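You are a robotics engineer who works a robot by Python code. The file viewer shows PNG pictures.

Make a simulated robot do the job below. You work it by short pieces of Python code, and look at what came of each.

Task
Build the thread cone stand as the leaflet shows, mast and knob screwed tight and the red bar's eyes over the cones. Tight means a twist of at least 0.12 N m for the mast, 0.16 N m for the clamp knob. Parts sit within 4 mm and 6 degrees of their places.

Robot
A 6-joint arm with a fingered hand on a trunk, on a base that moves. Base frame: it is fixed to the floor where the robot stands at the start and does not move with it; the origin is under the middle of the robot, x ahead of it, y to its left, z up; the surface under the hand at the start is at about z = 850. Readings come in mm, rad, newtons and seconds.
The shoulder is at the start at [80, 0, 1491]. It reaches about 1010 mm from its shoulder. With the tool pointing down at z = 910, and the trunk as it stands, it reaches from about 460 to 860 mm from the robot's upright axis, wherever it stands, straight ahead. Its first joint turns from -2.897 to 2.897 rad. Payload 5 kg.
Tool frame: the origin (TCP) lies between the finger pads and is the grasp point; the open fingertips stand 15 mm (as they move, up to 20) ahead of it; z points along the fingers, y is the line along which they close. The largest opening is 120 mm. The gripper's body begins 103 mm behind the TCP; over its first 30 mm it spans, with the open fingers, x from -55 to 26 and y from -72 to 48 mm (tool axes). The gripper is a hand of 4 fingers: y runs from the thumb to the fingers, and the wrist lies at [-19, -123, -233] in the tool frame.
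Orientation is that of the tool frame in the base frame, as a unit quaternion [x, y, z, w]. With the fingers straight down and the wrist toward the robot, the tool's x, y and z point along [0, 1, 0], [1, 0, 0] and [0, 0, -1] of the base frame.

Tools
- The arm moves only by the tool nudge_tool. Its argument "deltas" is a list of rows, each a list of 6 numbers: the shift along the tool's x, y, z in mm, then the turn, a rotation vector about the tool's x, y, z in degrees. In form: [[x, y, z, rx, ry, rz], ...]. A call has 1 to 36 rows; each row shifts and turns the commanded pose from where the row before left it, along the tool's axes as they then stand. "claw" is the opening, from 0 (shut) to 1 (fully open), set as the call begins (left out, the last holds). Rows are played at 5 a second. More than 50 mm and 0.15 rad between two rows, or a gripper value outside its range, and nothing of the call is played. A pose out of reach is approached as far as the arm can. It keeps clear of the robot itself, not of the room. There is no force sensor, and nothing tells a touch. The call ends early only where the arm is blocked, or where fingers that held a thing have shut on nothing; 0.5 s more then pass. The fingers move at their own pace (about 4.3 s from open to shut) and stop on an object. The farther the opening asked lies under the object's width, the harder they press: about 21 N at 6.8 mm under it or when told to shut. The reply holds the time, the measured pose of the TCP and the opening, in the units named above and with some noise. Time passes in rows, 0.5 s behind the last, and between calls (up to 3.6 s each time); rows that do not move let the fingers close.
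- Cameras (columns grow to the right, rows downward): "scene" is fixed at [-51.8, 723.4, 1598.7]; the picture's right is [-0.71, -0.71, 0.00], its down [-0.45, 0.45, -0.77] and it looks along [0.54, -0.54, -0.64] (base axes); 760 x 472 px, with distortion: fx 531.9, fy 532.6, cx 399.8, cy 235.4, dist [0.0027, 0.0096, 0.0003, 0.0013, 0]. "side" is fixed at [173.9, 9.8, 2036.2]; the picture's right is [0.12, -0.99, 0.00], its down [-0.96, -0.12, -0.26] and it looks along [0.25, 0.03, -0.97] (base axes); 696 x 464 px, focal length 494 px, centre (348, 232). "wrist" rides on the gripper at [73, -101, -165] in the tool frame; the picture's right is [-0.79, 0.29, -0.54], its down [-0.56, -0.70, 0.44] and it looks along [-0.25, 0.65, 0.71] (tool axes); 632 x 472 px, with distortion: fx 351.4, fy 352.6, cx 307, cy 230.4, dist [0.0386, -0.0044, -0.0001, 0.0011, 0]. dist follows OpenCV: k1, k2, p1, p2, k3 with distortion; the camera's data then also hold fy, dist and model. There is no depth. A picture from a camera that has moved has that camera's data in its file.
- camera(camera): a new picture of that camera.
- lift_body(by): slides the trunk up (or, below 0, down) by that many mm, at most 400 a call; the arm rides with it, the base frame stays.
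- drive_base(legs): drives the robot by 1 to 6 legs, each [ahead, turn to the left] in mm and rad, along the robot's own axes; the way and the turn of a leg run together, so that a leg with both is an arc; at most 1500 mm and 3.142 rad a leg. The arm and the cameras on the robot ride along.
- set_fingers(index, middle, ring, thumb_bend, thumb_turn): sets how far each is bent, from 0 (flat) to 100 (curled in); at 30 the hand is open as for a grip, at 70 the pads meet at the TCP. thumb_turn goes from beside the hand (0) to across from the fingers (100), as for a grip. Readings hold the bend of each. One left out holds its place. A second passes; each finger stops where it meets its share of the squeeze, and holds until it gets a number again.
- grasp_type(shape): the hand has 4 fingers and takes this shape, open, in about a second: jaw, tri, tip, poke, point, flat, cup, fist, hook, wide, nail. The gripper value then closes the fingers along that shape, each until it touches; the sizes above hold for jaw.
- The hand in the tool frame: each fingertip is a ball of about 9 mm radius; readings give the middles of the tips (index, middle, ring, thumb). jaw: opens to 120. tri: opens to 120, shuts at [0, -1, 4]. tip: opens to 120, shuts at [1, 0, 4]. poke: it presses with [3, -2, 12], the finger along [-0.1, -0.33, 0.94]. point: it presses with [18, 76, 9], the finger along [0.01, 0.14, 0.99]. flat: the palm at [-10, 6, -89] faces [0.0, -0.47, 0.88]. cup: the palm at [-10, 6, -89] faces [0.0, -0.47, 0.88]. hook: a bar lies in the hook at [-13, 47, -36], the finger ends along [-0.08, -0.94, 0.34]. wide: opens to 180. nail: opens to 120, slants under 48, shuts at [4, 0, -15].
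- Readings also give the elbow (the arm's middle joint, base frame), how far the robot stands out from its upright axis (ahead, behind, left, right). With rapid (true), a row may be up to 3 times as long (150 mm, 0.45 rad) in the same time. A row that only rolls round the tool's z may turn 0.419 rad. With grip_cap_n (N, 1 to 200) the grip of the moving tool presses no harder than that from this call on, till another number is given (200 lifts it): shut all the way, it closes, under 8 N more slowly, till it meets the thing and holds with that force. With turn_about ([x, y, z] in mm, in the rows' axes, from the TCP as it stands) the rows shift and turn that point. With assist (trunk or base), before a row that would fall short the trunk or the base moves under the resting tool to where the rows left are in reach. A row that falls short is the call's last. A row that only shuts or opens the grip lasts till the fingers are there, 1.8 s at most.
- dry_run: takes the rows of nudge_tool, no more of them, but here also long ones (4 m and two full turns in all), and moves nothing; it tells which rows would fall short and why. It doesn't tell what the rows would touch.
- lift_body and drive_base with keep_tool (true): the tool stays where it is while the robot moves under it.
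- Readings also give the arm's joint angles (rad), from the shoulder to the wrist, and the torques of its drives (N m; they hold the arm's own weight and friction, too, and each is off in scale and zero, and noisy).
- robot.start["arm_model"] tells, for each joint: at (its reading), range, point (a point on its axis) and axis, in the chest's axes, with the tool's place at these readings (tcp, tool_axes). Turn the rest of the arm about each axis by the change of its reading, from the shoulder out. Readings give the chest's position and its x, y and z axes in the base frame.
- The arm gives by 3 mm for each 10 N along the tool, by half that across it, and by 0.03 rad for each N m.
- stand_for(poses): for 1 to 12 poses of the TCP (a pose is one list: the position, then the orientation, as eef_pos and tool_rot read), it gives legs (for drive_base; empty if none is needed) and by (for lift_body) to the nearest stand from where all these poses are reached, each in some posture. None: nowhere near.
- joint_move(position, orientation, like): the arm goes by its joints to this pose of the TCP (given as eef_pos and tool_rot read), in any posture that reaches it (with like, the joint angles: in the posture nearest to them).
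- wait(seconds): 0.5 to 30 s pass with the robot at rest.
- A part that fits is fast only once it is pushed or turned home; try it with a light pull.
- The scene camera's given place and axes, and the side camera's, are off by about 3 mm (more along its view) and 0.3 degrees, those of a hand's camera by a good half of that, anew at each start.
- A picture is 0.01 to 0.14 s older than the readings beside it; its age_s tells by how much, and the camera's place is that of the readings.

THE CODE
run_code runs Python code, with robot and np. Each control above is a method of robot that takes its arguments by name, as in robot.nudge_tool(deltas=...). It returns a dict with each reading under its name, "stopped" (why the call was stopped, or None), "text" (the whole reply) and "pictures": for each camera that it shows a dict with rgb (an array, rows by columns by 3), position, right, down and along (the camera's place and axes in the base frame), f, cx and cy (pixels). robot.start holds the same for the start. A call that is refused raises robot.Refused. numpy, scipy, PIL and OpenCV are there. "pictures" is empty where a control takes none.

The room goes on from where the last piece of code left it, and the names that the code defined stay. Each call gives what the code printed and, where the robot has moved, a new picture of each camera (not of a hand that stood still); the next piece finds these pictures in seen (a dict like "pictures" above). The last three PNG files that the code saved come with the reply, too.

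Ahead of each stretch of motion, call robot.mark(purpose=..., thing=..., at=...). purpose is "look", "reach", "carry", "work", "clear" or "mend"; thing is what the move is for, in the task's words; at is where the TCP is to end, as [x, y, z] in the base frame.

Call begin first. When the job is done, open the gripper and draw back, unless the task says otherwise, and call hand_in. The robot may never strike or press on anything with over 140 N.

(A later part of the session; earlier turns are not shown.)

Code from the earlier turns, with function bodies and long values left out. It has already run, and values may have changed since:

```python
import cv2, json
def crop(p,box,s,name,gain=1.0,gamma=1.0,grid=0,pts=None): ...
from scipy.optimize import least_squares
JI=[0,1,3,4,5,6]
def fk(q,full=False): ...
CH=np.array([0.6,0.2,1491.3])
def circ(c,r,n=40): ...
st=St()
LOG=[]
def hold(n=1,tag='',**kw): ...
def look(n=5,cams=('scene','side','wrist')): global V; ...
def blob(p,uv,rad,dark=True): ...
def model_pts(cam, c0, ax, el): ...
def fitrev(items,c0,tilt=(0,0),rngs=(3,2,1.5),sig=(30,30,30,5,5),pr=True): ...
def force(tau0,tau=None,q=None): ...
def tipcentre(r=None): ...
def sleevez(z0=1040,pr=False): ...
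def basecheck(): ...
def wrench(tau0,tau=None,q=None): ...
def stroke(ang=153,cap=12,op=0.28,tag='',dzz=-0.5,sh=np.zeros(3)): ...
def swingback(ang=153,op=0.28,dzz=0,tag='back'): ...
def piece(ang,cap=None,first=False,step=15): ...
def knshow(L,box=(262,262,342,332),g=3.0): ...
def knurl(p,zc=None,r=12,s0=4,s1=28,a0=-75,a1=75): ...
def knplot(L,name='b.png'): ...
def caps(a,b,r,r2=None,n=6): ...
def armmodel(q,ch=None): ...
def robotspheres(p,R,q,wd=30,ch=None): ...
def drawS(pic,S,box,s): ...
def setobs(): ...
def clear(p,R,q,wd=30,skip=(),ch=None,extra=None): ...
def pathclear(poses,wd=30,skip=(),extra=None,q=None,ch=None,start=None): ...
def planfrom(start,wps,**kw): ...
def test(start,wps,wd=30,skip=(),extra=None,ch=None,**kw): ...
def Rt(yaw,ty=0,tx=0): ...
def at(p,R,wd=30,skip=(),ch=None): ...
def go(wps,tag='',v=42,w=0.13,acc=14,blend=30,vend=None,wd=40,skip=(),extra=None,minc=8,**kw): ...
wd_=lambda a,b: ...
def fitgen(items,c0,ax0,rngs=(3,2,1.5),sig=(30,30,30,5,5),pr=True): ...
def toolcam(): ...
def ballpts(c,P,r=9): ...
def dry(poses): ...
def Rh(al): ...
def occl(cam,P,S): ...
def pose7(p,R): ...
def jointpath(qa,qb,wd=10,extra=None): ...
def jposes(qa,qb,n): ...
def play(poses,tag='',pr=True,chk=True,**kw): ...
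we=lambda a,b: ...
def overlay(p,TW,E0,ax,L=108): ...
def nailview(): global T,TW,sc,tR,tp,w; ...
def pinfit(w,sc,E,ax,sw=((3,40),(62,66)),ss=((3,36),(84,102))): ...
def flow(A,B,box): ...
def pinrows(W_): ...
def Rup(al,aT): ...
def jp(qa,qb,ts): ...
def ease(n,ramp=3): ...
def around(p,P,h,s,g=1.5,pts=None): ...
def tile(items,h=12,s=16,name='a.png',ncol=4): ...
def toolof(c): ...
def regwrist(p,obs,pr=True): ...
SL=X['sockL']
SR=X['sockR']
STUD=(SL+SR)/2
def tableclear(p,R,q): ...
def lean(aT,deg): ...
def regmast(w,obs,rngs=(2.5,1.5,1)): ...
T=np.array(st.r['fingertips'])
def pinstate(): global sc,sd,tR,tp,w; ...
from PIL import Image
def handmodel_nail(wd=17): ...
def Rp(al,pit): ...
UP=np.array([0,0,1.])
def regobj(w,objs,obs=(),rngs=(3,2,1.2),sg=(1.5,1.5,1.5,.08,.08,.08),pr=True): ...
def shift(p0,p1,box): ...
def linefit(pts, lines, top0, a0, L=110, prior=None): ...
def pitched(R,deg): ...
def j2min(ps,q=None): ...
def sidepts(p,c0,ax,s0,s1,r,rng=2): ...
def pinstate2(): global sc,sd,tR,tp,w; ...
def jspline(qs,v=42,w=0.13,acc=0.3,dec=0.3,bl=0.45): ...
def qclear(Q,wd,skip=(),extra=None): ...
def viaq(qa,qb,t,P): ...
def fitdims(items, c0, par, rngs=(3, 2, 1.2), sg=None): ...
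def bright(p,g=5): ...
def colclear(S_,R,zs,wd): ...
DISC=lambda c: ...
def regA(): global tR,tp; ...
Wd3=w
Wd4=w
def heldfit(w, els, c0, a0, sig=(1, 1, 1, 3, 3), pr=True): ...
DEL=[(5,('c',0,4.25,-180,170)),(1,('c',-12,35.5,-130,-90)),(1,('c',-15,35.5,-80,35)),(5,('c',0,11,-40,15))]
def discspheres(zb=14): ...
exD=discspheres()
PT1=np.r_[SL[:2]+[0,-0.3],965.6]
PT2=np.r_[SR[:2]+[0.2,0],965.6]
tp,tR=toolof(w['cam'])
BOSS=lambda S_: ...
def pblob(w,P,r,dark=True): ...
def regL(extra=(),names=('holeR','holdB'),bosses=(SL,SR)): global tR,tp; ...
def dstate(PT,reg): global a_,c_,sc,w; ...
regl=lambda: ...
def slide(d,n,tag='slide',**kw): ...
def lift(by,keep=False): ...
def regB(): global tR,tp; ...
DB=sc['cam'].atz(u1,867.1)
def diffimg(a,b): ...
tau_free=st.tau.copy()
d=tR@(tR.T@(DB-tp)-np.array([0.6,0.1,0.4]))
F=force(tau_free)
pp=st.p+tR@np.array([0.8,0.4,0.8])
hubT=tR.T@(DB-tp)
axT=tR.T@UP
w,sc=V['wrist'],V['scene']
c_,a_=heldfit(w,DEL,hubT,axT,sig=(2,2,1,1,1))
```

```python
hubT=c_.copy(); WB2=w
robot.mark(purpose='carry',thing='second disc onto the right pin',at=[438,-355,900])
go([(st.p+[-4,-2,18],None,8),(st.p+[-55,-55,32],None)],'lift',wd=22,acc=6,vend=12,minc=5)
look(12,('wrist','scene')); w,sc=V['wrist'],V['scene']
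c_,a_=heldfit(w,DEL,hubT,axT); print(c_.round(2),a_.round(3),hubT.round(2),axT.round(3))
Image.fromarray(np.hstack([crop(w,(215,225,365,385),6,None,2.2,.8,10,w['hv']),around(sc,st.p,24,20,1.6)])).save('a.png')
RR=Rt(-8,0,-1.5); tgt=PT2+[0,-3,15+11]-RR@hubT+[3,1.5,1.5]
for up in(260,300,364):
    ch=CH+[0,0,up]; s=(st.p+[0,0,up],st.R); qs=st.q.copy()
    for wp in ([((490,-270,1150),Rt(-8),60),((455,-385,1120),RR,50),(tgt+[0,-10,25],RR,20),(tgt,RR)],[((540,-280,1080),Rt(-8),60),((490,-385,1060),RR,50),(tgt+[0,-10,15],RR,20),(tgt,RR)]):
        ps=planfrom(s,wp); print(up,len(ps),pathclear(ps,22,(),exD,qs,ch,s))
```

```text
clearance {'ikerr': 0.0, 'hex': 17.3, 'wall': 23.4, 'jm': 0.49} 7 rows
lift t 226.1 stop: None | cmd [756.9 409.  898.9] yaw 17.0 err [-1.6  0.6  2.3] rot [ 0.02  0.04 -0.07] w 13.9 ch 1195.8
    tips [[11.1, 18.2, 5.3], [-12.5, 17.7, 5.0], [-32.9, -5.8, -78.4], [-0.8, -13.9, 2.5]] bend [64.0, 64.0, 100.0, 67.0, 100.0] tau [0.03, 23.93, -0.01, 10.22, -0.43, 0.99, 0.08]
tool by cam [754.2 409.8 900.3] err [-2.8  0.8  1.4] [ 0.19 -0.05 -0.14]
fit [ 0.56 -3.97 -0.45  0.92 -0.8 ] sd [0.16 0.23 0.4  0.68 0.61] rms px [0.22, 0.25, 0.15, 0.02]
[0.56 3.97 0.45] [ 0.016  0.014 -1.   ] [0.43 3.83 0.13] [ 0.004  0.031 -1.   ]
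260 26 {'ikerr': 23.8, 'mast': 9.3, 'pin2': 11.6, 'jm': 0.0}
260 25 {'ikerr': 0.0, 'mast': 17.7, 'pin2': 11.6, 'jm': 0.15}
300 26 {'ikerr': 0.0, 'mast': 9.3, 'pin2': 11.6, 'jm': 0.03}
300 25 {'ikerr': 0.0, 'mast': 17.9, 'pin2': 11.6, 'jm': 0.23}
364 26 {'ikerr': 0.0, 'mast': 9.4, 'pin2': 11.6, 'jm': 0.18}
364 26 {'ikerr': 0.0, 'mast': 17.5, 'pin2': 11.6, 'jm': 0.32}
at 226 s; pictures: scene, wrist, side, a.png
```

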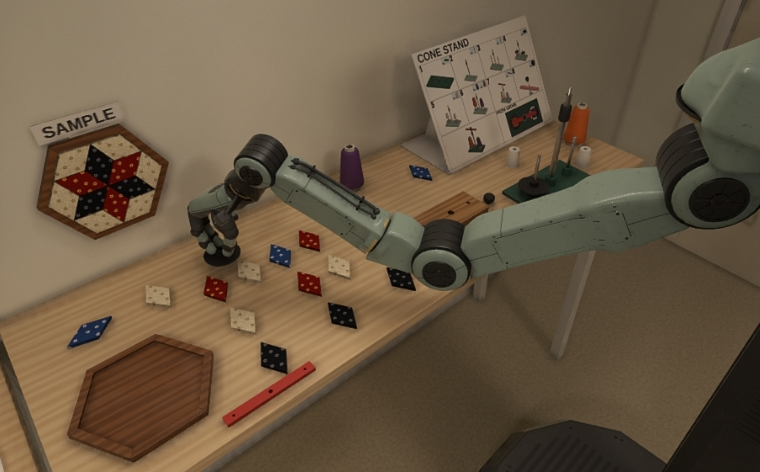

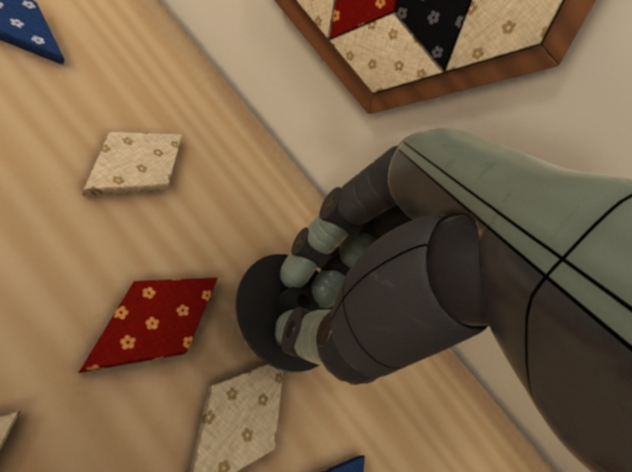

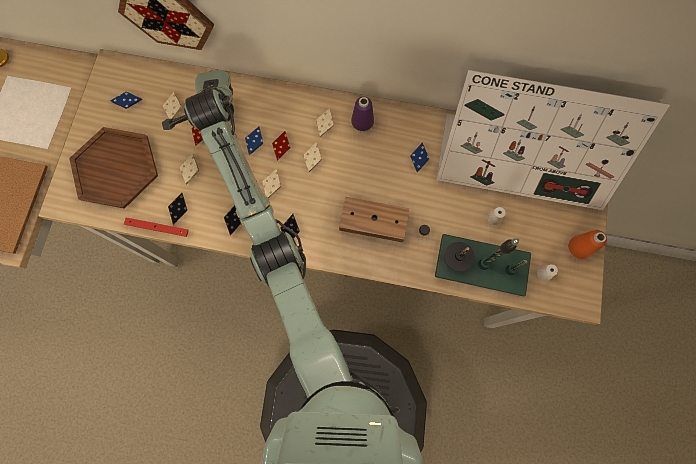

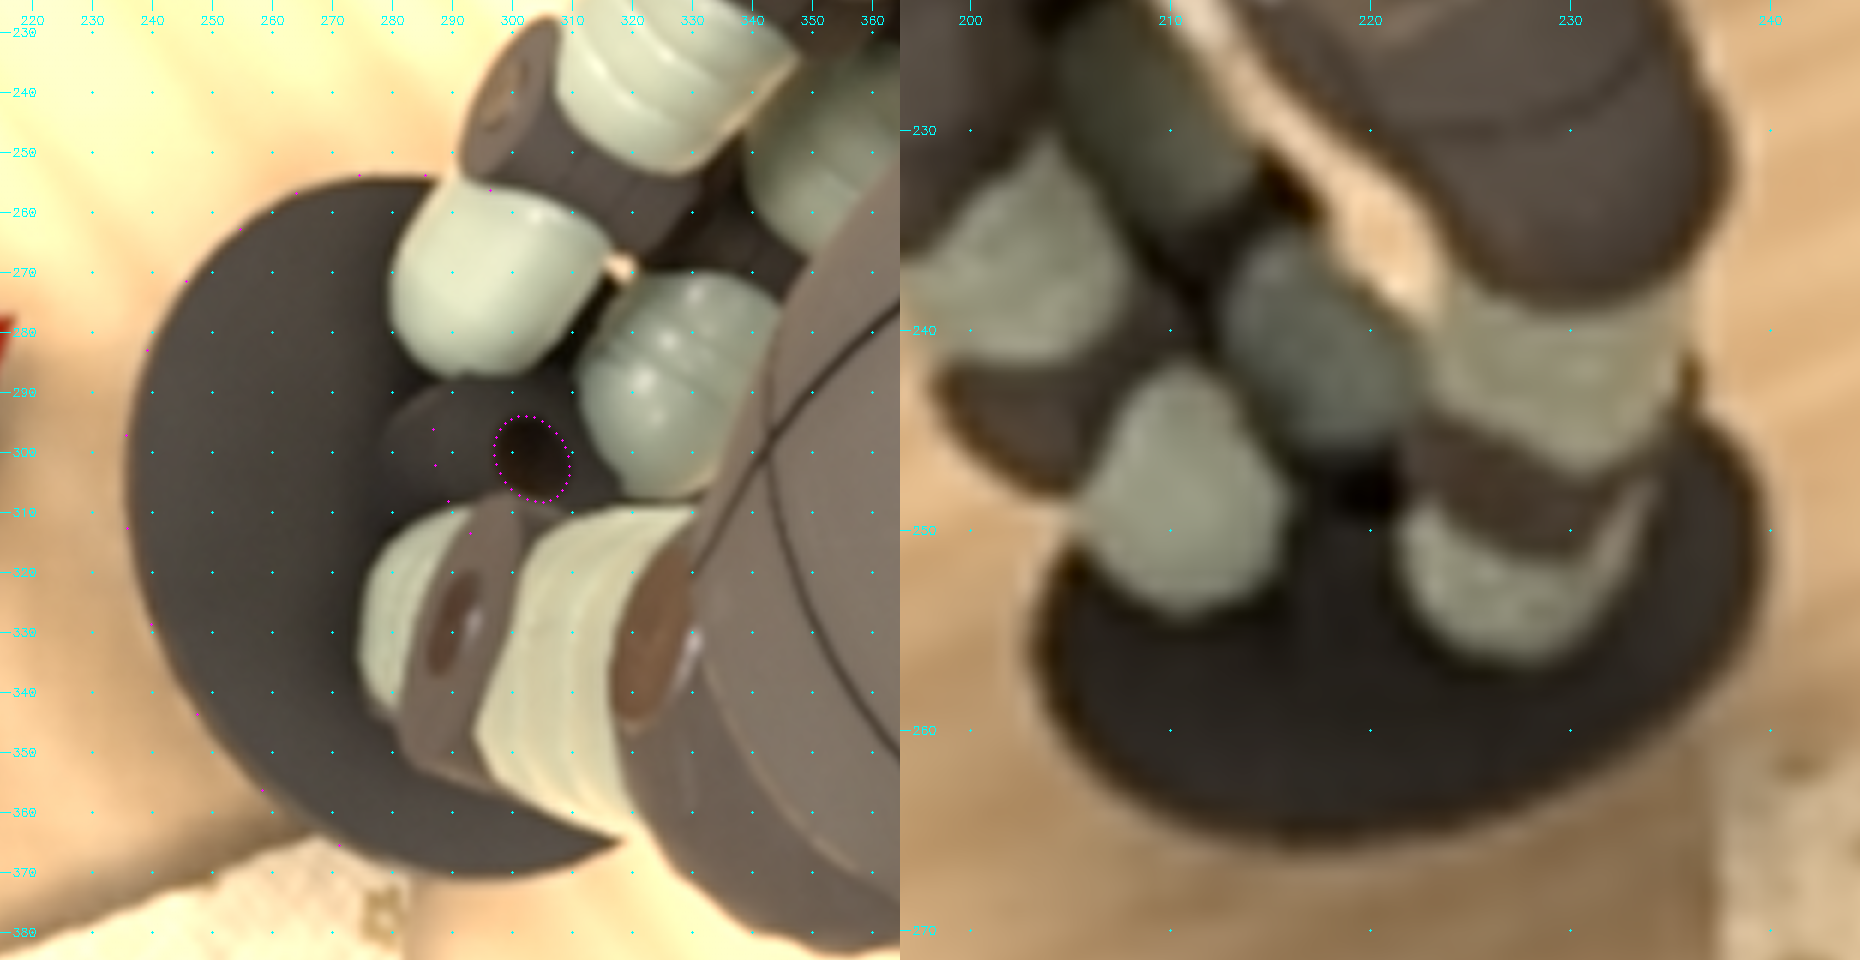

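```python
lift(362); print(st.mp-st.p)
assert np.linalg.norm(st.mp-st.p)<8 and 11<st.r['gripper_width']<17
go([((548,-270,1090),Rt(-8),60),((492,-392,1060),RR,50),(tgt+[0,-10,15],RR,20),(tgt,RR)],'disc to pin2',wd=22,extra=exD,vend=7); tau_free=st.tau.copy()
look(12); w,sc,sd=V['wrist'],V['scene'],V['side']
tp,tR=toolof(w['cam'])
pp=np.vstack([circ(tp+tR@hubT-[0,0,15],35.5),circ(PT2,4),circ(SL,11),circ(SR,11)])
crop(w,(0,0,632,472),2.5,'a.png',1.6,.8,0,w['cam'].proj(pp))
```

```text
lift_body t 231.0 stop: None | cmd [ 756.9  409.  1260. ] yaw 17.0 err [-1.   2.8  2.5] rot [ 0.12 -0.03 -0.17] w 13.7 ch 1556.9
    tips [[11.1, 18.2, 5.3], [-11.8, 18.8, 3.5], [-34.3, -4.6, -77.3], [0.0, -14.4, 4.0]] bend [64.0, 65.0, 100.0, 67.0, 100.0] tau [0.32, 23.93, -0.1, 10.78, -0.33, 0.93, 0.09]
[-1.04527813  2.78809804  2.52086741]
clearance {'ikerr': 0.0, 'mast': 23.6, 'pin2': 11.6, 'jm': 0.31} 27 rows
disc to pin2 t 236.8 stop: None | cmd [ 437.2 -356.1  993.1] yaw -8.0 err [-4.5  2.4 -1.1] rot [0.11 0.03 0.14] w 14.7 ch 1556.9
    tips [[11.1, 18.2, 5.3], [-11.9, 16.8, 4.6], [-33.1, -6.8, -78.1], [-1.9, -13.9, 3.8]] bend [64.0, 64.0, 100.0, 66.0, 100.0] tau [0.37, 11.98, -0.15, 10.55, 1.55, 0.53, 0.1]
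tool by cam [ 431.  -354.3  992.8] err [-6.1  1.8 -0.3] [0.26 0.04 0.13]
at 237 s; pictures: scene, wrist, side, a.png
```

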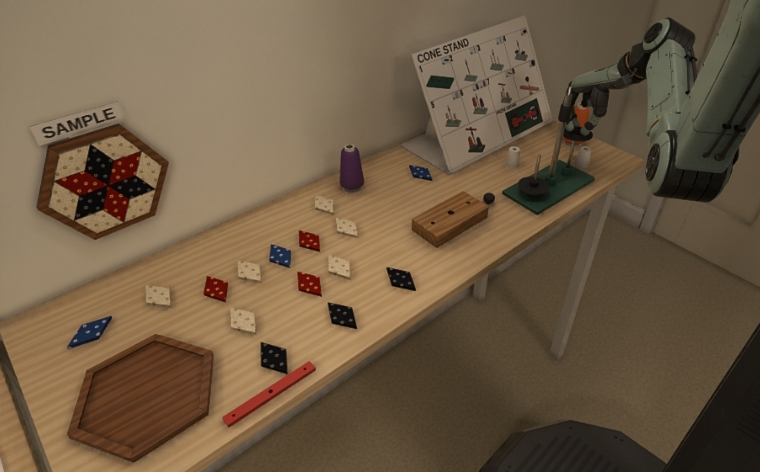

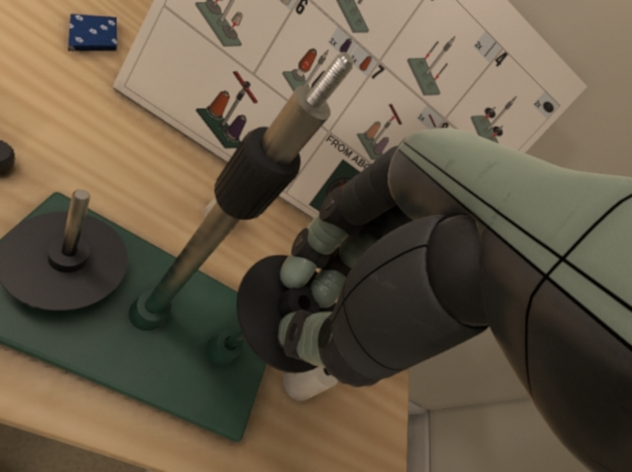

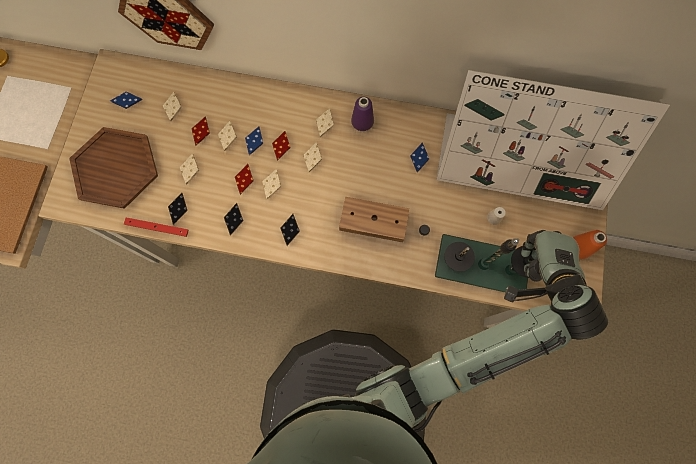

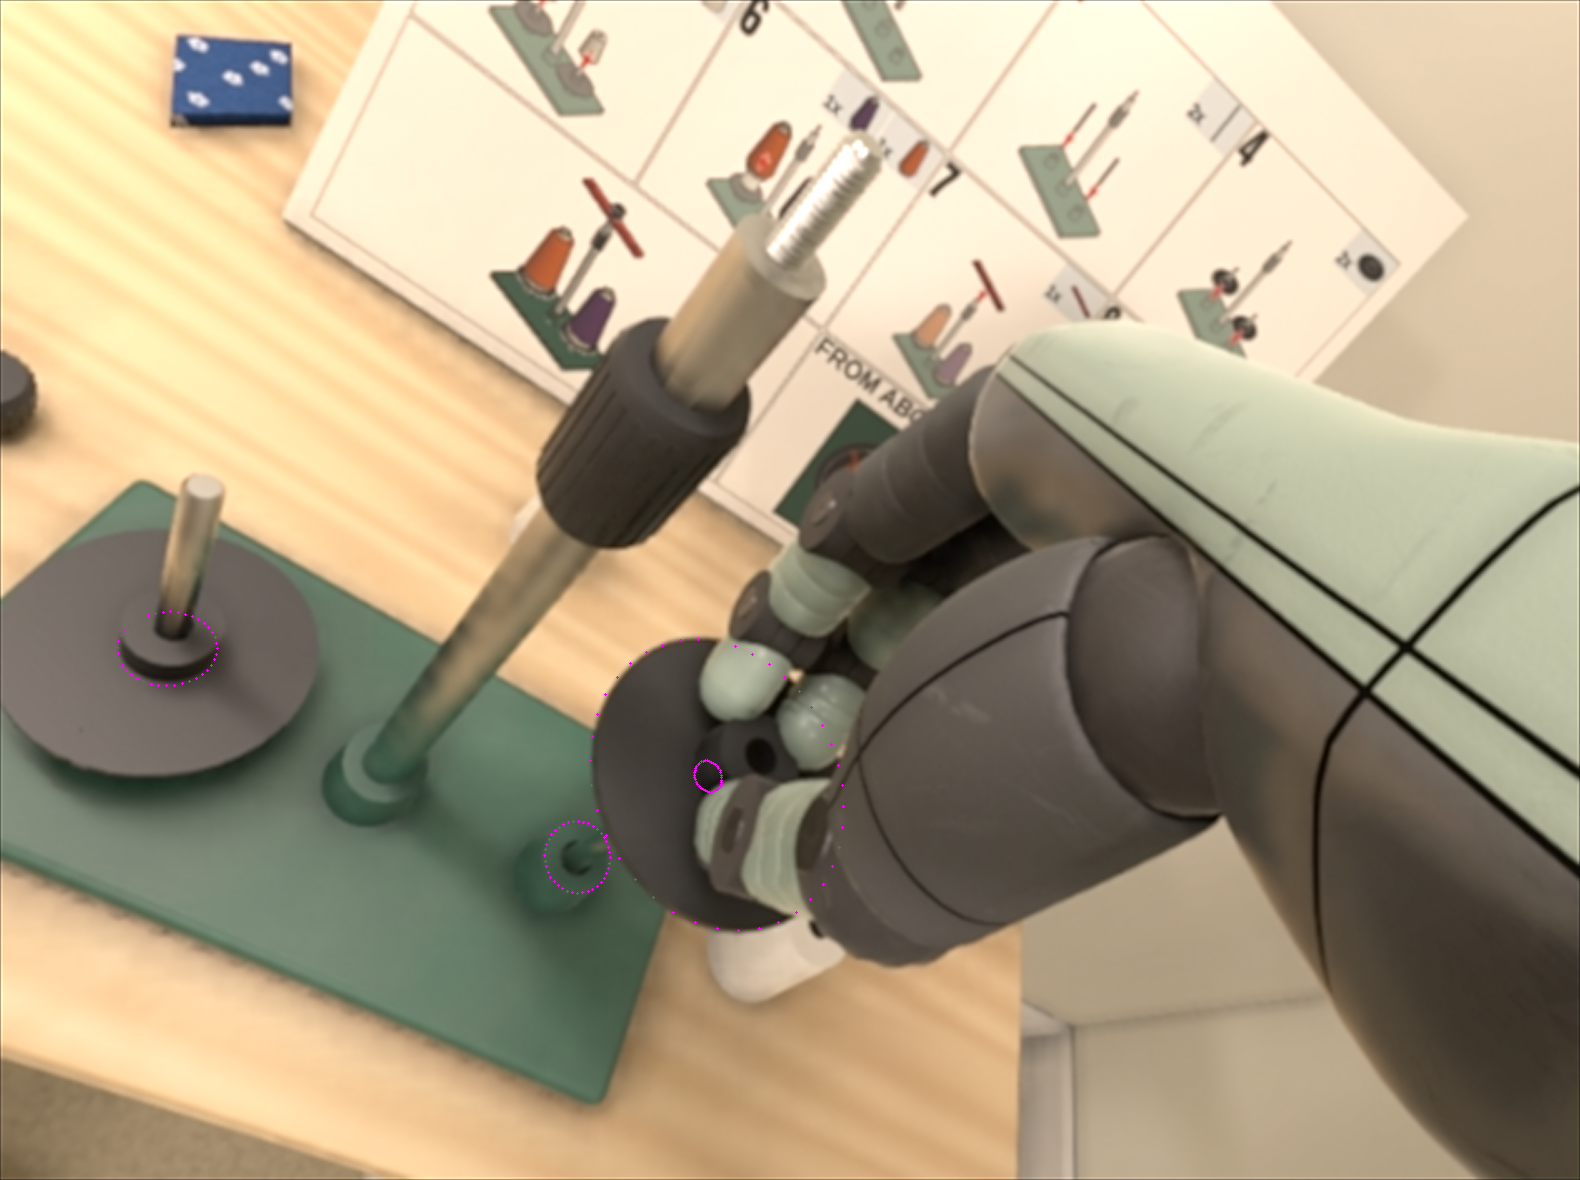

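```python
c0=np.r_[STUD[:2],0]
MASTV=[(c0,('s',1037,1062,12,12,(1,-1))),(c0,('s',915,1005,6.8,6.8,(1,-1)))]
def regR(bosses=(SR,),extra=None,rngs=(3,2,1.2),pts=()):
    global tp,tR
    wb=bright(w,1.5)
    objs=sum([BOSS(b) for b in bosses],[])+MASTV+([(SL,('c',3,35.3,95,150))] if extra is None else list(extra))
    tp,tR=regobj(wb,objs,list(pts),rngs=rngs); w['cam']=wb['cam']; w['tool']=wb['tool']; w['ov']=wb['ov']
regR(pts=[(PT1,(81.5,194.5))])
c_,a_=heldfit(w,DEL,hubT,axT); print(c_,a_)
print('hole bottom - pin',(tp+tR@(c_-15*a_)-PT2).round(1), 'old',(tp+tR@(hubT-15*axT)-PT2).round(1),tR@a_)
WR1=w
xy,dm=fitdims([(w,lambda d:('s',1072,1088,d['r'],d['r'],(1,-1))),(w,lambda d:('s',1099,1107,d['s'],d['s'],(1,-1))),(w,lambda d:('c',d['z'],d['r'],-60,60))],c0,dict(r=7,s=3,z=1093))
Image.fromarray(np.hstack([crop(w,(30,40,380,400),2.6,None,1.6,.8,0,np.vstack(w['ov']+[w['hv']]+[w['cam'].proj(model_pts(w['cam'],c,UP,el)[0]) for c,el in MASTV+BOSS(SR)+[(SL,('c',3,35.3,95,150))]])),around(sc,PT2,23,20.35,1.6,sc['cam'].proj(np.vstack([circ(PT2,4),circ(tp+tR@(c_-15*a_),35.3)])))])).save('a.png')
crop(w,(260,40,370,150),9,'b.png',1.2,.9,10,w['cam'].proj(np.vstack([circ(np.r_[xy,z],r) for z,r in((1093,7),(1110,3))])))
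```

```text
reg [-0.33  0.12  0.59  0.01 -0.03 -0.03] rms [0.31, 0.42, 0.04, 0.58, 0.19, 0.36] [[-1.2, -0.0]] tool-cmd [-5.6  1.6 -2.9]
fit [-0.13 -3.61 -0.55 -0.32 -0.74] sd [0.18 0.27 0.44 0.67 0.71] rms px [0.27, 0.51, 0.16, 0.33]
[-0.13217664  3.60544467  0.54758478] [-0.00551785  0.01296179 -0.99990077]
hole bottom - pin [-2.7 -0.3  9.2] old [-2.7  0.1  9.6] [-0.01220659 -0.00848076  0.99988953]
[ 444.67 -290.51] {'r': 7.02, 's': 2.48, 'z': 1093.92} [0.68, 0.48, 0.16]
at 237 s; pictures: a.png, b.png
```

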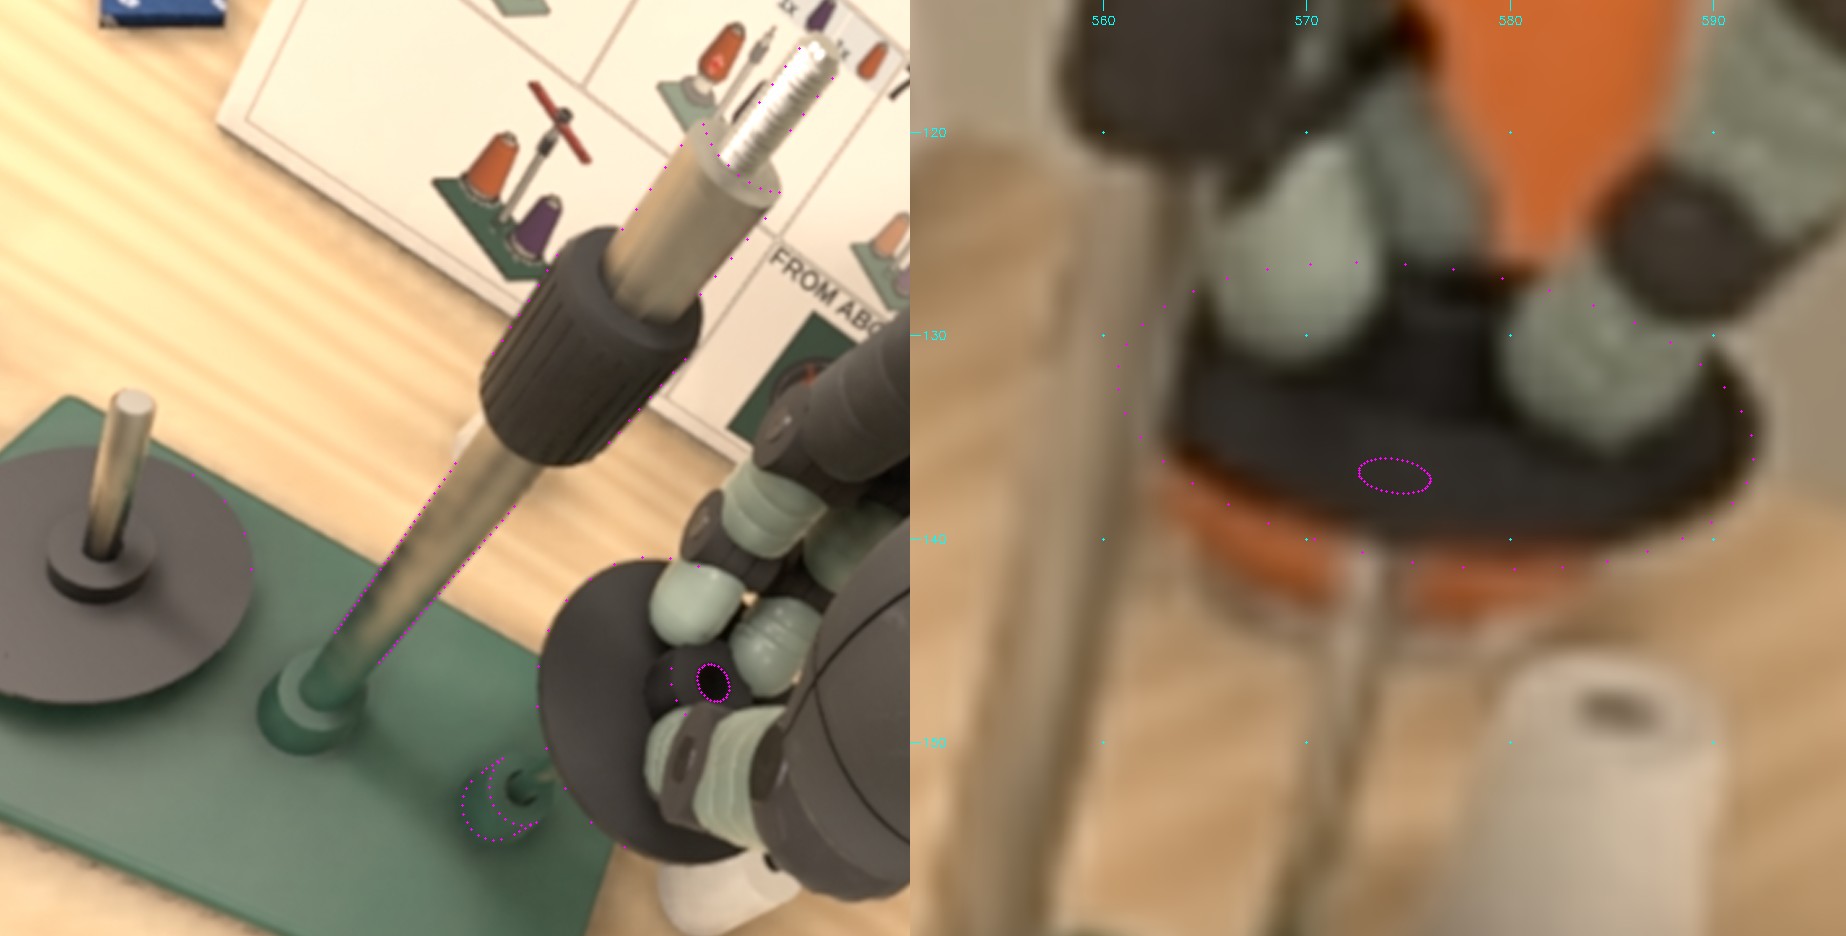

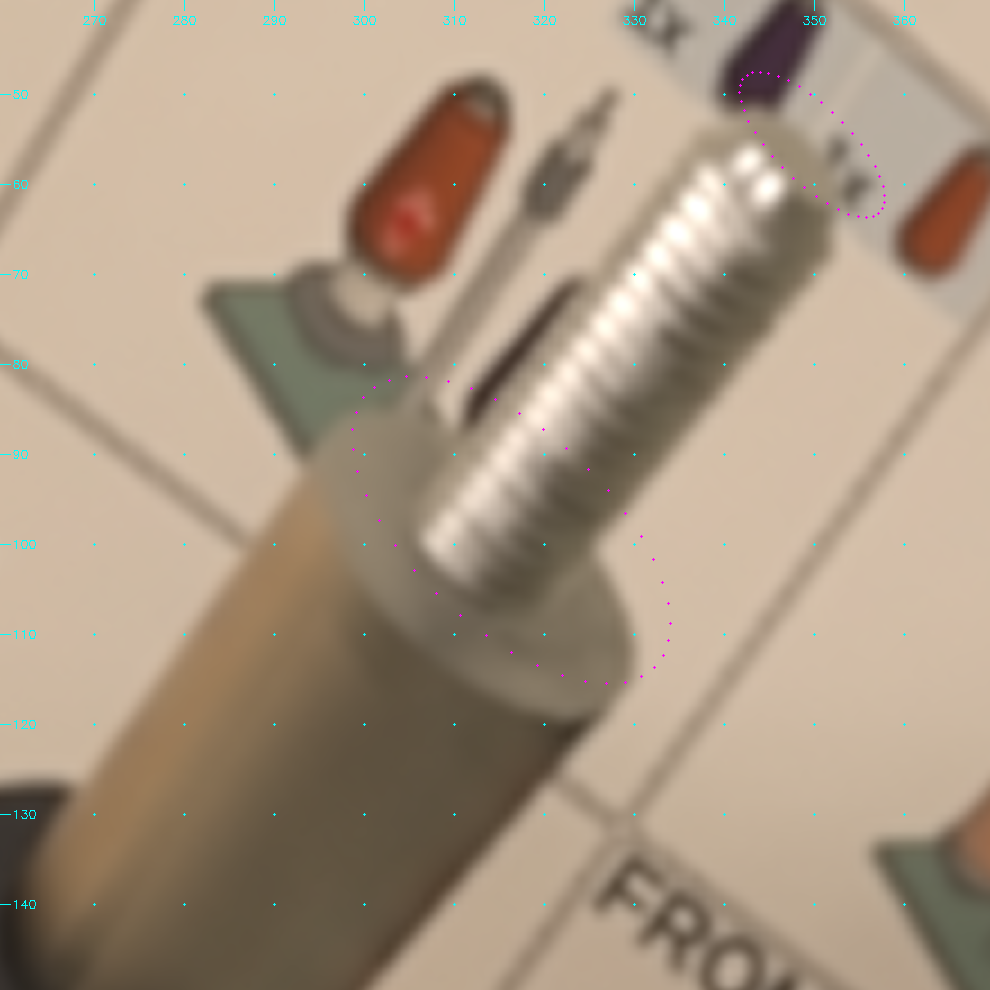

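```python
SH=np.r_[STUD[:2],1092.9]
MASTV=[(c0,('s',1037,1062,12,12,(1,-1))),(c0,('s',915,1005,7,7,(1,-1))),(c0,('s',1072,1088,7,7,(1,-1))),(c0,('c',1033,11.7,-50,50))]
regR(pts=[(PT1,(81.5,194.5)),(SH,(312.3,101.0))],rngs=(4,3,2,1.2))
hubT=(c_*2+hubT)/3; axT=(a_*2+axT)/3; axT/=np.linalg.norm(axT); botT=hubT-15*axT
print('hole bottom - pin',(tp+tR@botT-PT2).round(1))
x=fitrev([(sc,('c',-15,35.3,-50,85))],tp+tR@hubT,sig=(5,5,.3,.3,.3)); print('scene',x[:3]-[0,0,15]-PT2)
def trackpt(w0,uv0,w1,uv1,h=14):
    x0,y0=int(uv0[0])-h,int(uv0[1])-h; a=w0['rgbf'][y0:y0+2*h,x0:x0+2*h].sum(2).astype(np.float32); b=w1['rgbf'].sum(2).astype(np.float32)
    M=np.float32([[1,0,x0+uv1[0]-uv0[0]],[0,1,y0+uv1[1]-uv0[1]]]); M=cv2.findTransformECC(a,b,M,cv2.MOTION_TRANSLATION,(3,100,1e-6),None,1)[1]; return np.array(uv0)-[x0,y0]+M[:,2]
Image.fromarray(np.hstack([crop(w,(30,40,380,400),2.6,None,1.6,.8,0,np.vstack(w['ov'])),around(sc,PT2,23,20.35,1.6,sc['cam'].proj(np.vstack([circ(PT2,4),circ(tp+tR@botT,35.3)])))])).save('a.png')
```

```text
reg [ 0.39 -0.16 -1.23 -0.01 -0.04 -0.05] rms [0.38, 0.26, 0.04, 0.83, 0.17, 0.28, 0.33, 0.19] [[-0.2, 0.6], [0.9, 0.1]] tool-cmd [-6.5  1.8 -1.1]
hole bottom - pin [-3.6  0.  11.1]
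fit [ 435.01 -354.07  991.67    0.01    0.01] sd [0.58 0.87 0.3  0.3  0.3 ] rms px [0.08]
scene [-3.04235082  0.66113129 11.06566912]
at 237 s; pictures: a.png
```

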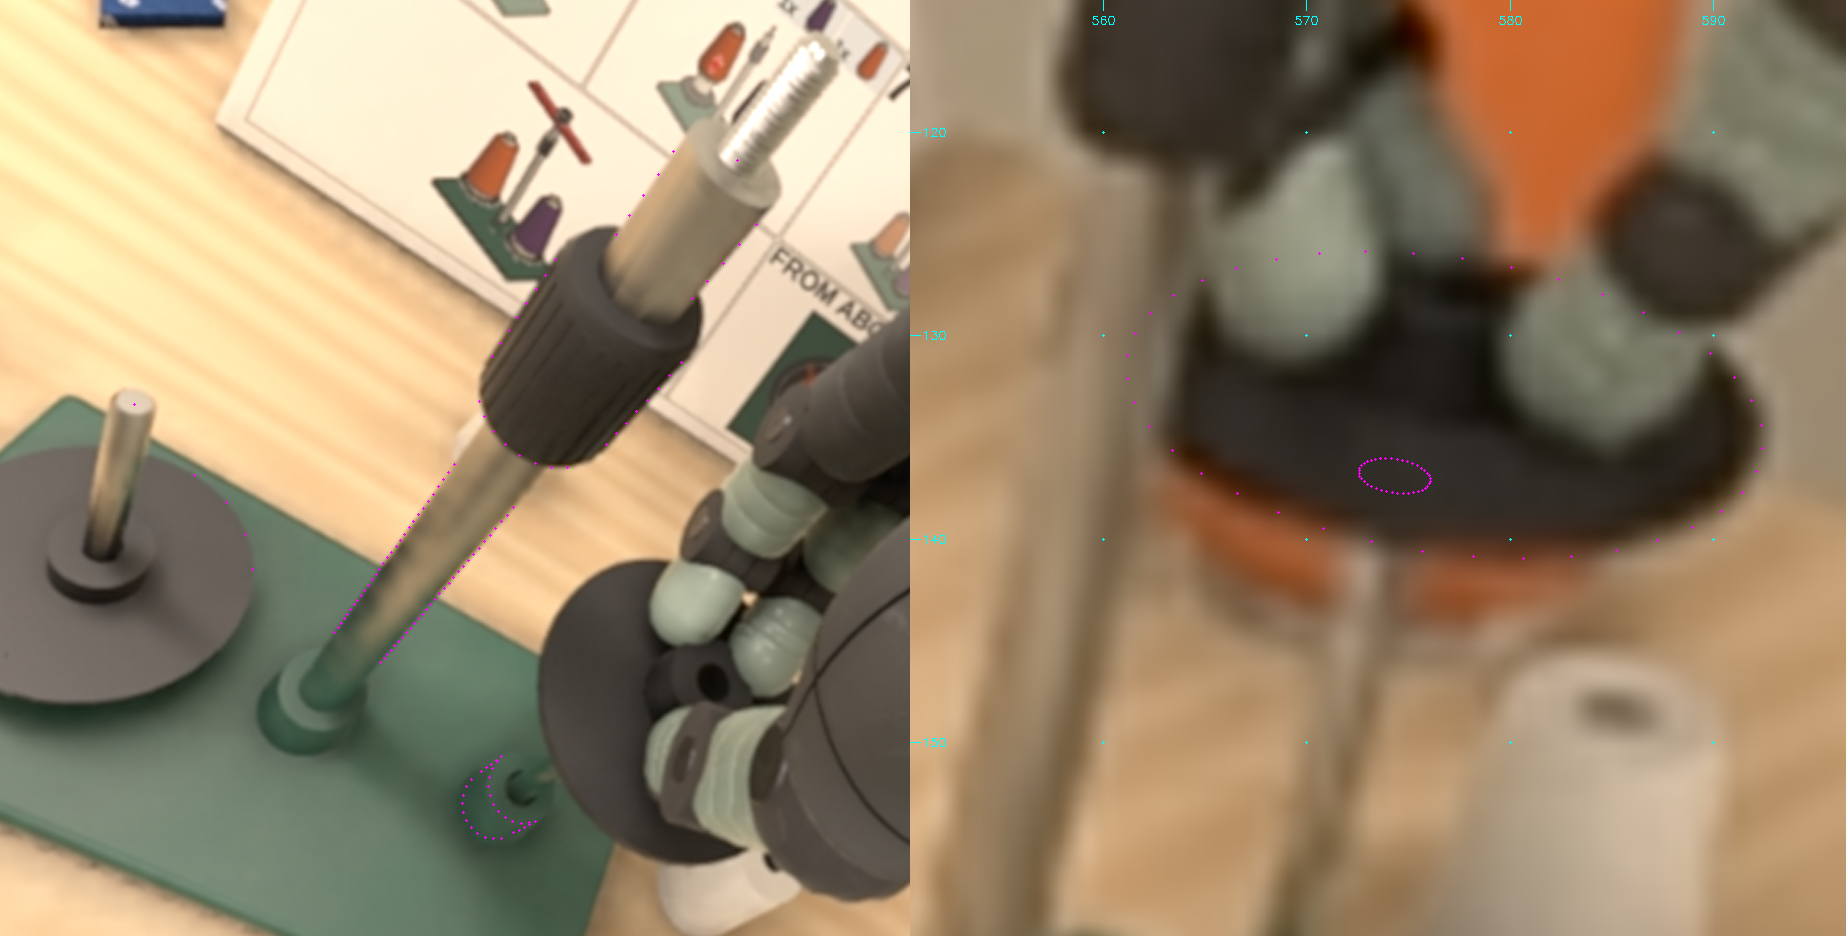

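```python
d=np.array([3.3,-0.2,-9.3]); p0=st.p.copy()
play([(p0+d*[.7,.7,.35],st.R),(p0+d*[1,1,.75],st.R),(p0+d,st.R)],'lower',pr=False); print(force(tau_free))
def regr(**kw):
    pts=[]
    for P,uv in((PT1,(81.5,194.5)),):
        try: pts.append((P,trackpt(WR1,uv,w,w['cam'].proj(P),9)))
        except Exception as e: print('lost')
    regR(pts=pts,rngs=(5,3,2,1.2),**kw)
dstate(PT2,regr)
x=fitrev([(sc,('c',-15,35.3,-50,85))],tp+tR@hubT,sig=(5,5,.3,.3,.3),pr=False); print('scene',x[:3]-[0,0,15]-PT2)
```

```text
[-0.3  0.7  5.4]
tool by cam [ 435.5 -356.   986.2] err [-5.   0.3  2.4] [ 0.13 -0.09  0.14]
reg [-0.53 -0.46 -0.13 -0.01 -0.08 -0.04] rms [0.49, 0.13, 0.03, 0.83, 0.25, 0.2, 0.41, 0.3] [[-0.3, 0.3]] tool-cmd [-4.5  1.   0.4]
held [ 0.2  3.6 -0.1] [ 0.006 -0.002 -1.   ] hole bottom - pin [ 1.7 -1.   3.3]
scene [2.13429579 0.13882633 3.28197644]
at 238 s; pictures: scene, wrist, side, b.png
```

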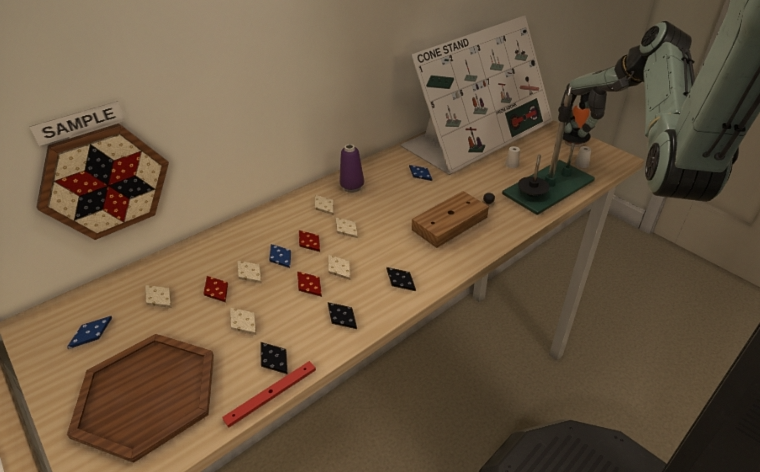

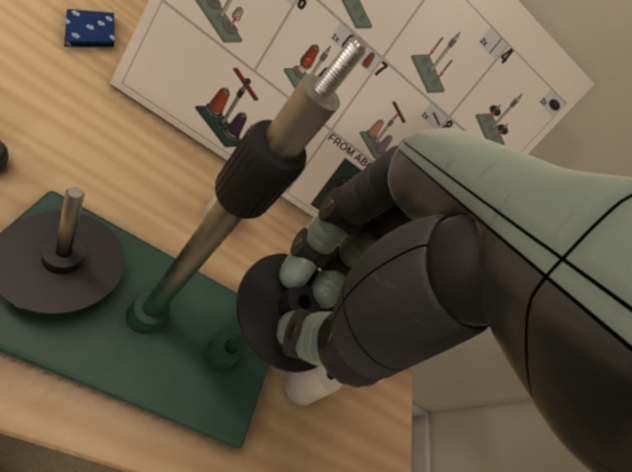

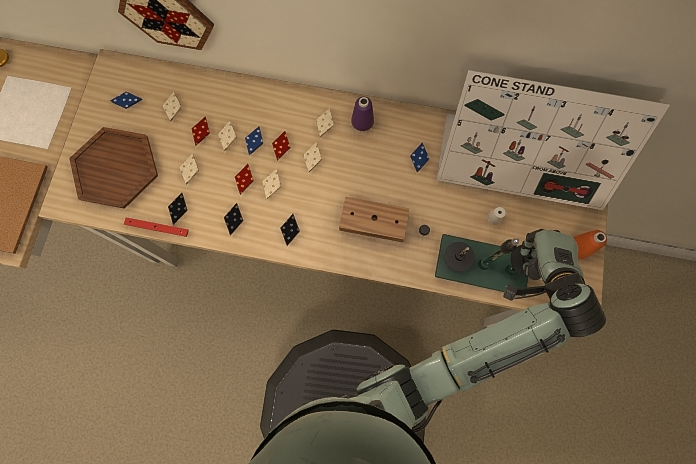

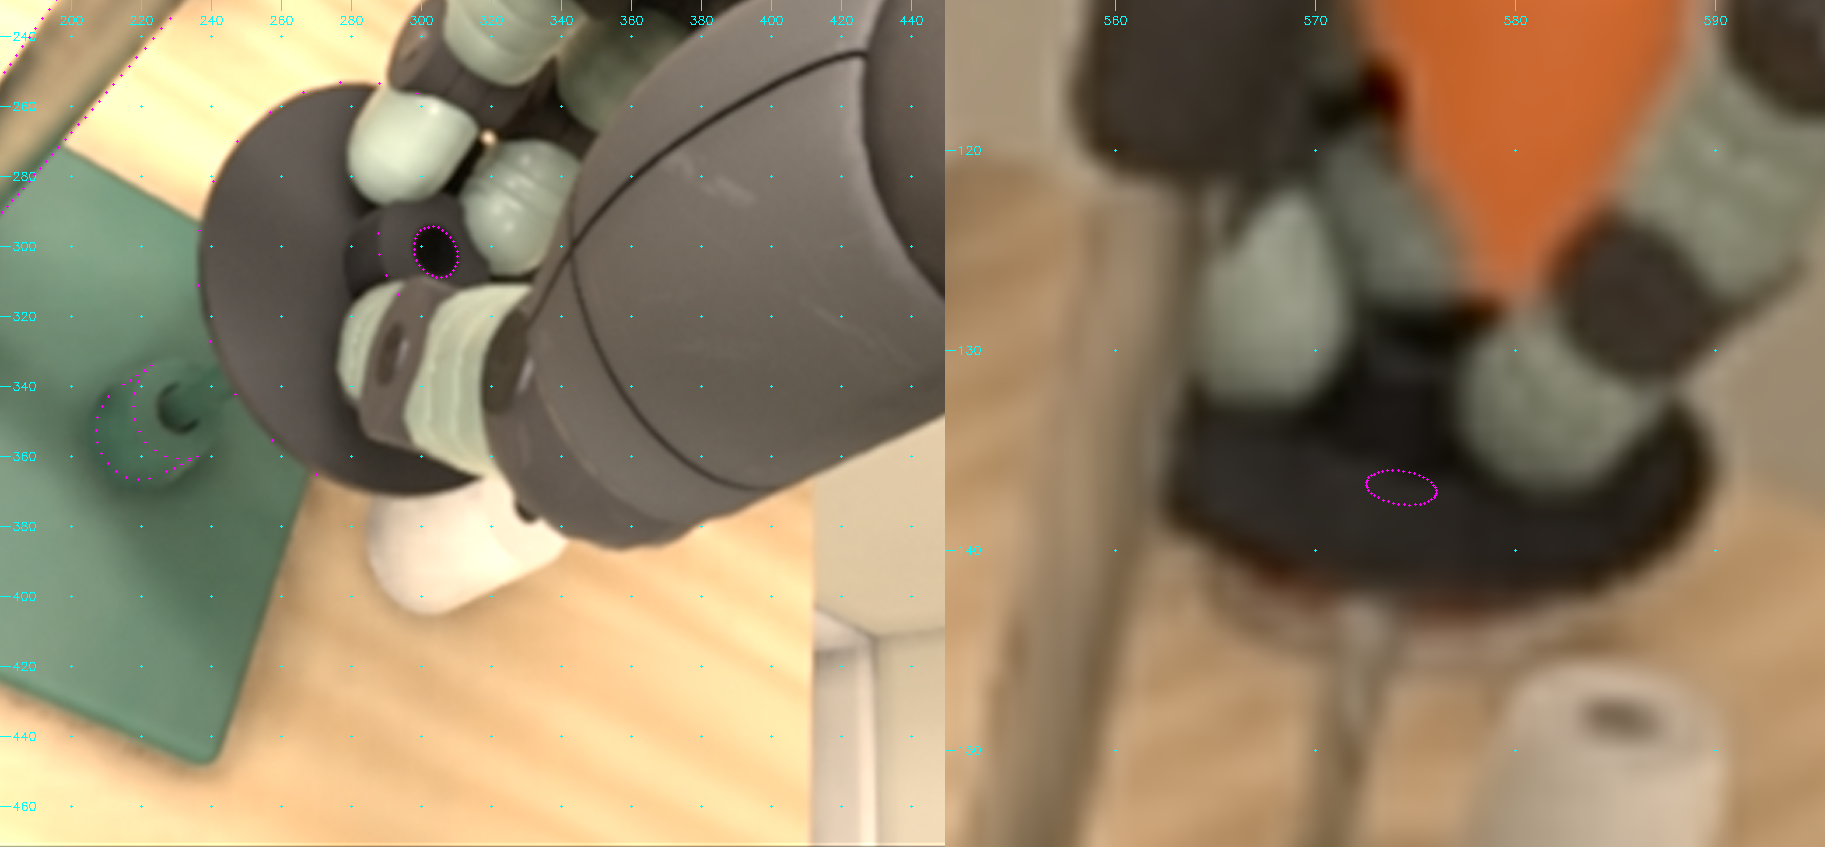

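```python
print(tau_free,st.tau,wrench(tau_free))
T=np.array([robot.camera(camera='wrist')['joint torques'] for i in range(8)]); print(T.mean(0).round(2),T.std(0).round(2))
for l in LOG[-3:]: print(l['tag'],l['r']['joint angles'],l['r']['joint torques'],l['r']['fingertips'],l['r']['chest position'],l['r']['eef_pos'])
# gravity model from free poses
free=[l for l in LOG if l['tag'] in('swing to disc','over hub','disc to pin','to discB','lift_body','over hubB','disc to pin2','to pin2','carry pin2','over mast','carry','over stud','swing','to socket','tri')]
def gfeat(q):
    out=[]; h=1e-4
    def U(q):
        p,R,pts,axs=fk(q,True); return np.r_[pts[2][2],pts[3][2],pts[4][2],R[2]*100,np.sin(q[1])*100]
    for j in JI:
        d=np.zeros(7); d[j]=h; out.append((U(q+d)-U(q-d))/(2*h))
    return np.array(out)/1000
A=np.array([gfeat(np.array(l['r']['joint angles'])) for l in free]); Y=np.array([np.array(l['r']['joint torques'])[JI] for l in free])
gm=lambda x,A:(A@x[:7])*(1+x[7:13])+x[13:19]
GS=least_squares(lambda x:np.r_[((gm(x,A)-Y)/np.array([.25,.4,.3,.1,.08,.06])).ravel(),x[7:13]/0.05,x[:7]/100],np.zeros(19),loss='soft_l1').x
for l,r in zip(free,Y-gm(GS,A)): print(l['tag'],r.round(2))
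def gres(q=None,tau=None): 
    q=st.q if q is None else np.array(q); return (st.tau if tau is None else np.array(tau))[JI]-gm(GS,gfeat(q))
print('now',gres(tau=T.mean(0)).round(2))
```

```text
[ 0.37 11.98 -0.15 10.55  1.55  0.53  0.1 ] [ 0.21  9.91 -0.28  8.61  0.74  0.28  0.07] [-1.11  0.15  4.83  0.15 -0.43  0.18]
Traceback (most recent call last):
  File "code135", line 2, in <module>
    T=np.array([robot.camera(camera='wrist')['joint torques'] for i in range(8)]); print(T.mean(0).round(2),T.std(0).round(2))
                ~~~~~~~~~~~~~~~~~~~~~~~~~~~~^^^^^^^^^^^^^^^^^
KeyError: 'joint torques'
at 238 s; pictures: none, as the robot has not moved
```

```python
for l in LOG[-3:]: print(l['tag'],l['r']['joint angles'],l['r']['joint torques'],l['r']['fingertips'],l['r']['chest position'],l['r']['eef_pos'])
free=[l for l in LOG if l['tag'] in('swing to disc','over hub','disc to pin','to discB','lift_body','over hubB','disc to pin2','to pin2','carry pin2','over mast','carry','over stud','swing','to socket','tri')]
def gfeat(q):
    out=[]; h=1e-4
    def U(q):
        p,R,pts,axs=fk(q,True); return np.r_[pts[2][2],pts[3][2],pts[4][2],R[2]*100,np.sin(q[1])*100]
    for j in JI:
        d=np.zeros(7); d[j]=h; out.append((U(q+d)-U(q-d))/(2*h))
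    return np.array(out)/1000
A=np.array([gfeat(np.array(l['r']['joint angles'])) for l in free]); Y=np.array([np.array(l['r']['joint torques'])[JI] for l in free])
gm=lambda x,A:(A@x[:7])*(1+x[7:13])+x[13:19]
GS=least_squares(lambda x:np.r_[((gm(x,A)-Y)/np.array([.25,.4,.3,.1,.08,.06])).ravel(),x[7:13]/0.05,x[:7]/100],np.zeros(19),loss='soft_l1').x
for l,r in zip(free,Y-gm(GS,A)): print(l['tag'],r.round(2))
def gres(q=None,tau=None): 
    q=st.q if q is None else np.array(q); return (st.tau if tau is None else np.array(tau))[JI]-gm(GS,gfeat(q))
def Fext():
    t0=st.tau.copy(); t0[JI]-=gres(); return force(t0)
print('now',gres().round(2),Fext())
look(16); w,sc,sd=V['wrist'],V['scene'],V['side']; regr()
Image.fromarray(np.hstack([crop(w,(200,20,400,240),4.5,None,1.3,.8,20,np.vstack(w['ov']+[w['cam'].proj(circ(SH,7))])),crop(sc,(530,70,620,180),9,None,1.4,.8,10)])).save('a.png')
```

```text
lift_body [-0.567, 0.929, 0.0, 1.197, -0.169, -1.464, 0.232] [0.32, 23.93, -0.1, 10.78, -0.33, 0.93, 0.09] [[11.1, 18.2, 5.3], [-11.8, 18.8, 3.5], [-34.3, -4.6, -77.3], [0.0, -14.4, 4.0]] [0.4, -0.0, 1556.9] [755.9, 411.8, 1262.5]
disc to pin2 [1.012, 0.113, 0.0, 1.766, 0.504, -1.429, -0.831] [0.37, 11.98, -0.15, 10.55, 1.55, 0.53, 0.1] [[11.1, 18.2, 5.3], [-11.9, 16.8, 4.6], [-33.1, -6.8, -78.1], [-1.9, -13.9, 3.8]] [0.2, -0.5, 1556.9] [432.7, -353.7, 992.0]
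lower [1.005, 0.119, 0.0, 1.738, 0.504, -1.403, -0.836] [0.21, 9.91, -0.28, 8.61, 0.74, 0.28, 0.07] [[12.1, 17.1, 5.5], [-11.8, 17.5, 3.3], [-33.5, -4.7, -77.6], [-0.9, -13.6, 3.0]] [-0.4, 0.2, 1558.2] [437.9, -355.0, 987.0]
over mast [ 0.43  0.05 -0.85  0.11 -0.02 -0.06]
carry [-0.01  0.06  0.33 -0.03  0.1  -0.05]
over stud [-0.08  0.37  0.27  0.04  0.14 -0.01]
carry [-0.25 -0.07 -0.34 -0.06 -0.07  0.02]
swing [ 0.3  -0.07  0.03 -0.06 -0.02  0.04]
to socket [-0.11  0.75 -0.2  -0.1   0.09  0.04]
to pin2 [ 0.24  0.04 -0.1  -0.14 -0.1  -0.07]
carry pin2 [ 0.21 -0.14  0.25 -0.06 -0.04  0.08]
swing to disc [-0.21 -0.11 -0.38  0.03 -0.08  0.05]
tri [ 0.08 -0.28  0.2   0.02  0.06 -0.01]
over hub [-0.22 -0.25 -0.03 -0.03  0.08  0.02]
disc to pin [-0.44 -0.17  0.1  -0.08 -0.02  0.04]
to discB [-0.03 -0.09  0.12  0.1   0.07  0.04]
lift_body [ 0.06 -0.24 -0.61 -0.05  0.05  0.02]
over hubB [ 0.11 -0.28  0.24  0.1  -0.06 -0.06]
lift_body [ 0.    0.38 -0.31  0.03  0.07  0.02]
over hubB [-0.06 -0.14  0.13  0.12 -0.05 -0.06]
lift_body [-0.03  0.52  0.2   0.01 -0.08 -0.02]
disc to pin2 [ 0.02  0.34  0.03  0.05 -0.04 -0.01]
now [-0.14 -1.86 -1.94 -0.76 -0.29 -0.04] [-0.2  0.6  5. ]
tool by cam [ 435.5 -356.   986.2] err [-5.   0.3  2.4] [ 0.13 -0.09  0.14]
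reg [-0.54 -0.46 -0.13 -0.01 -0.08 -0.04] rms [0.52, 0.13, 0.02, 0.82, 0.25, 0.2, 0.4, 0.29] [[-0.3, 0.3]] tool-cmd [-4.5  1.   0.4]
at 238 s; pictures: a.png
```

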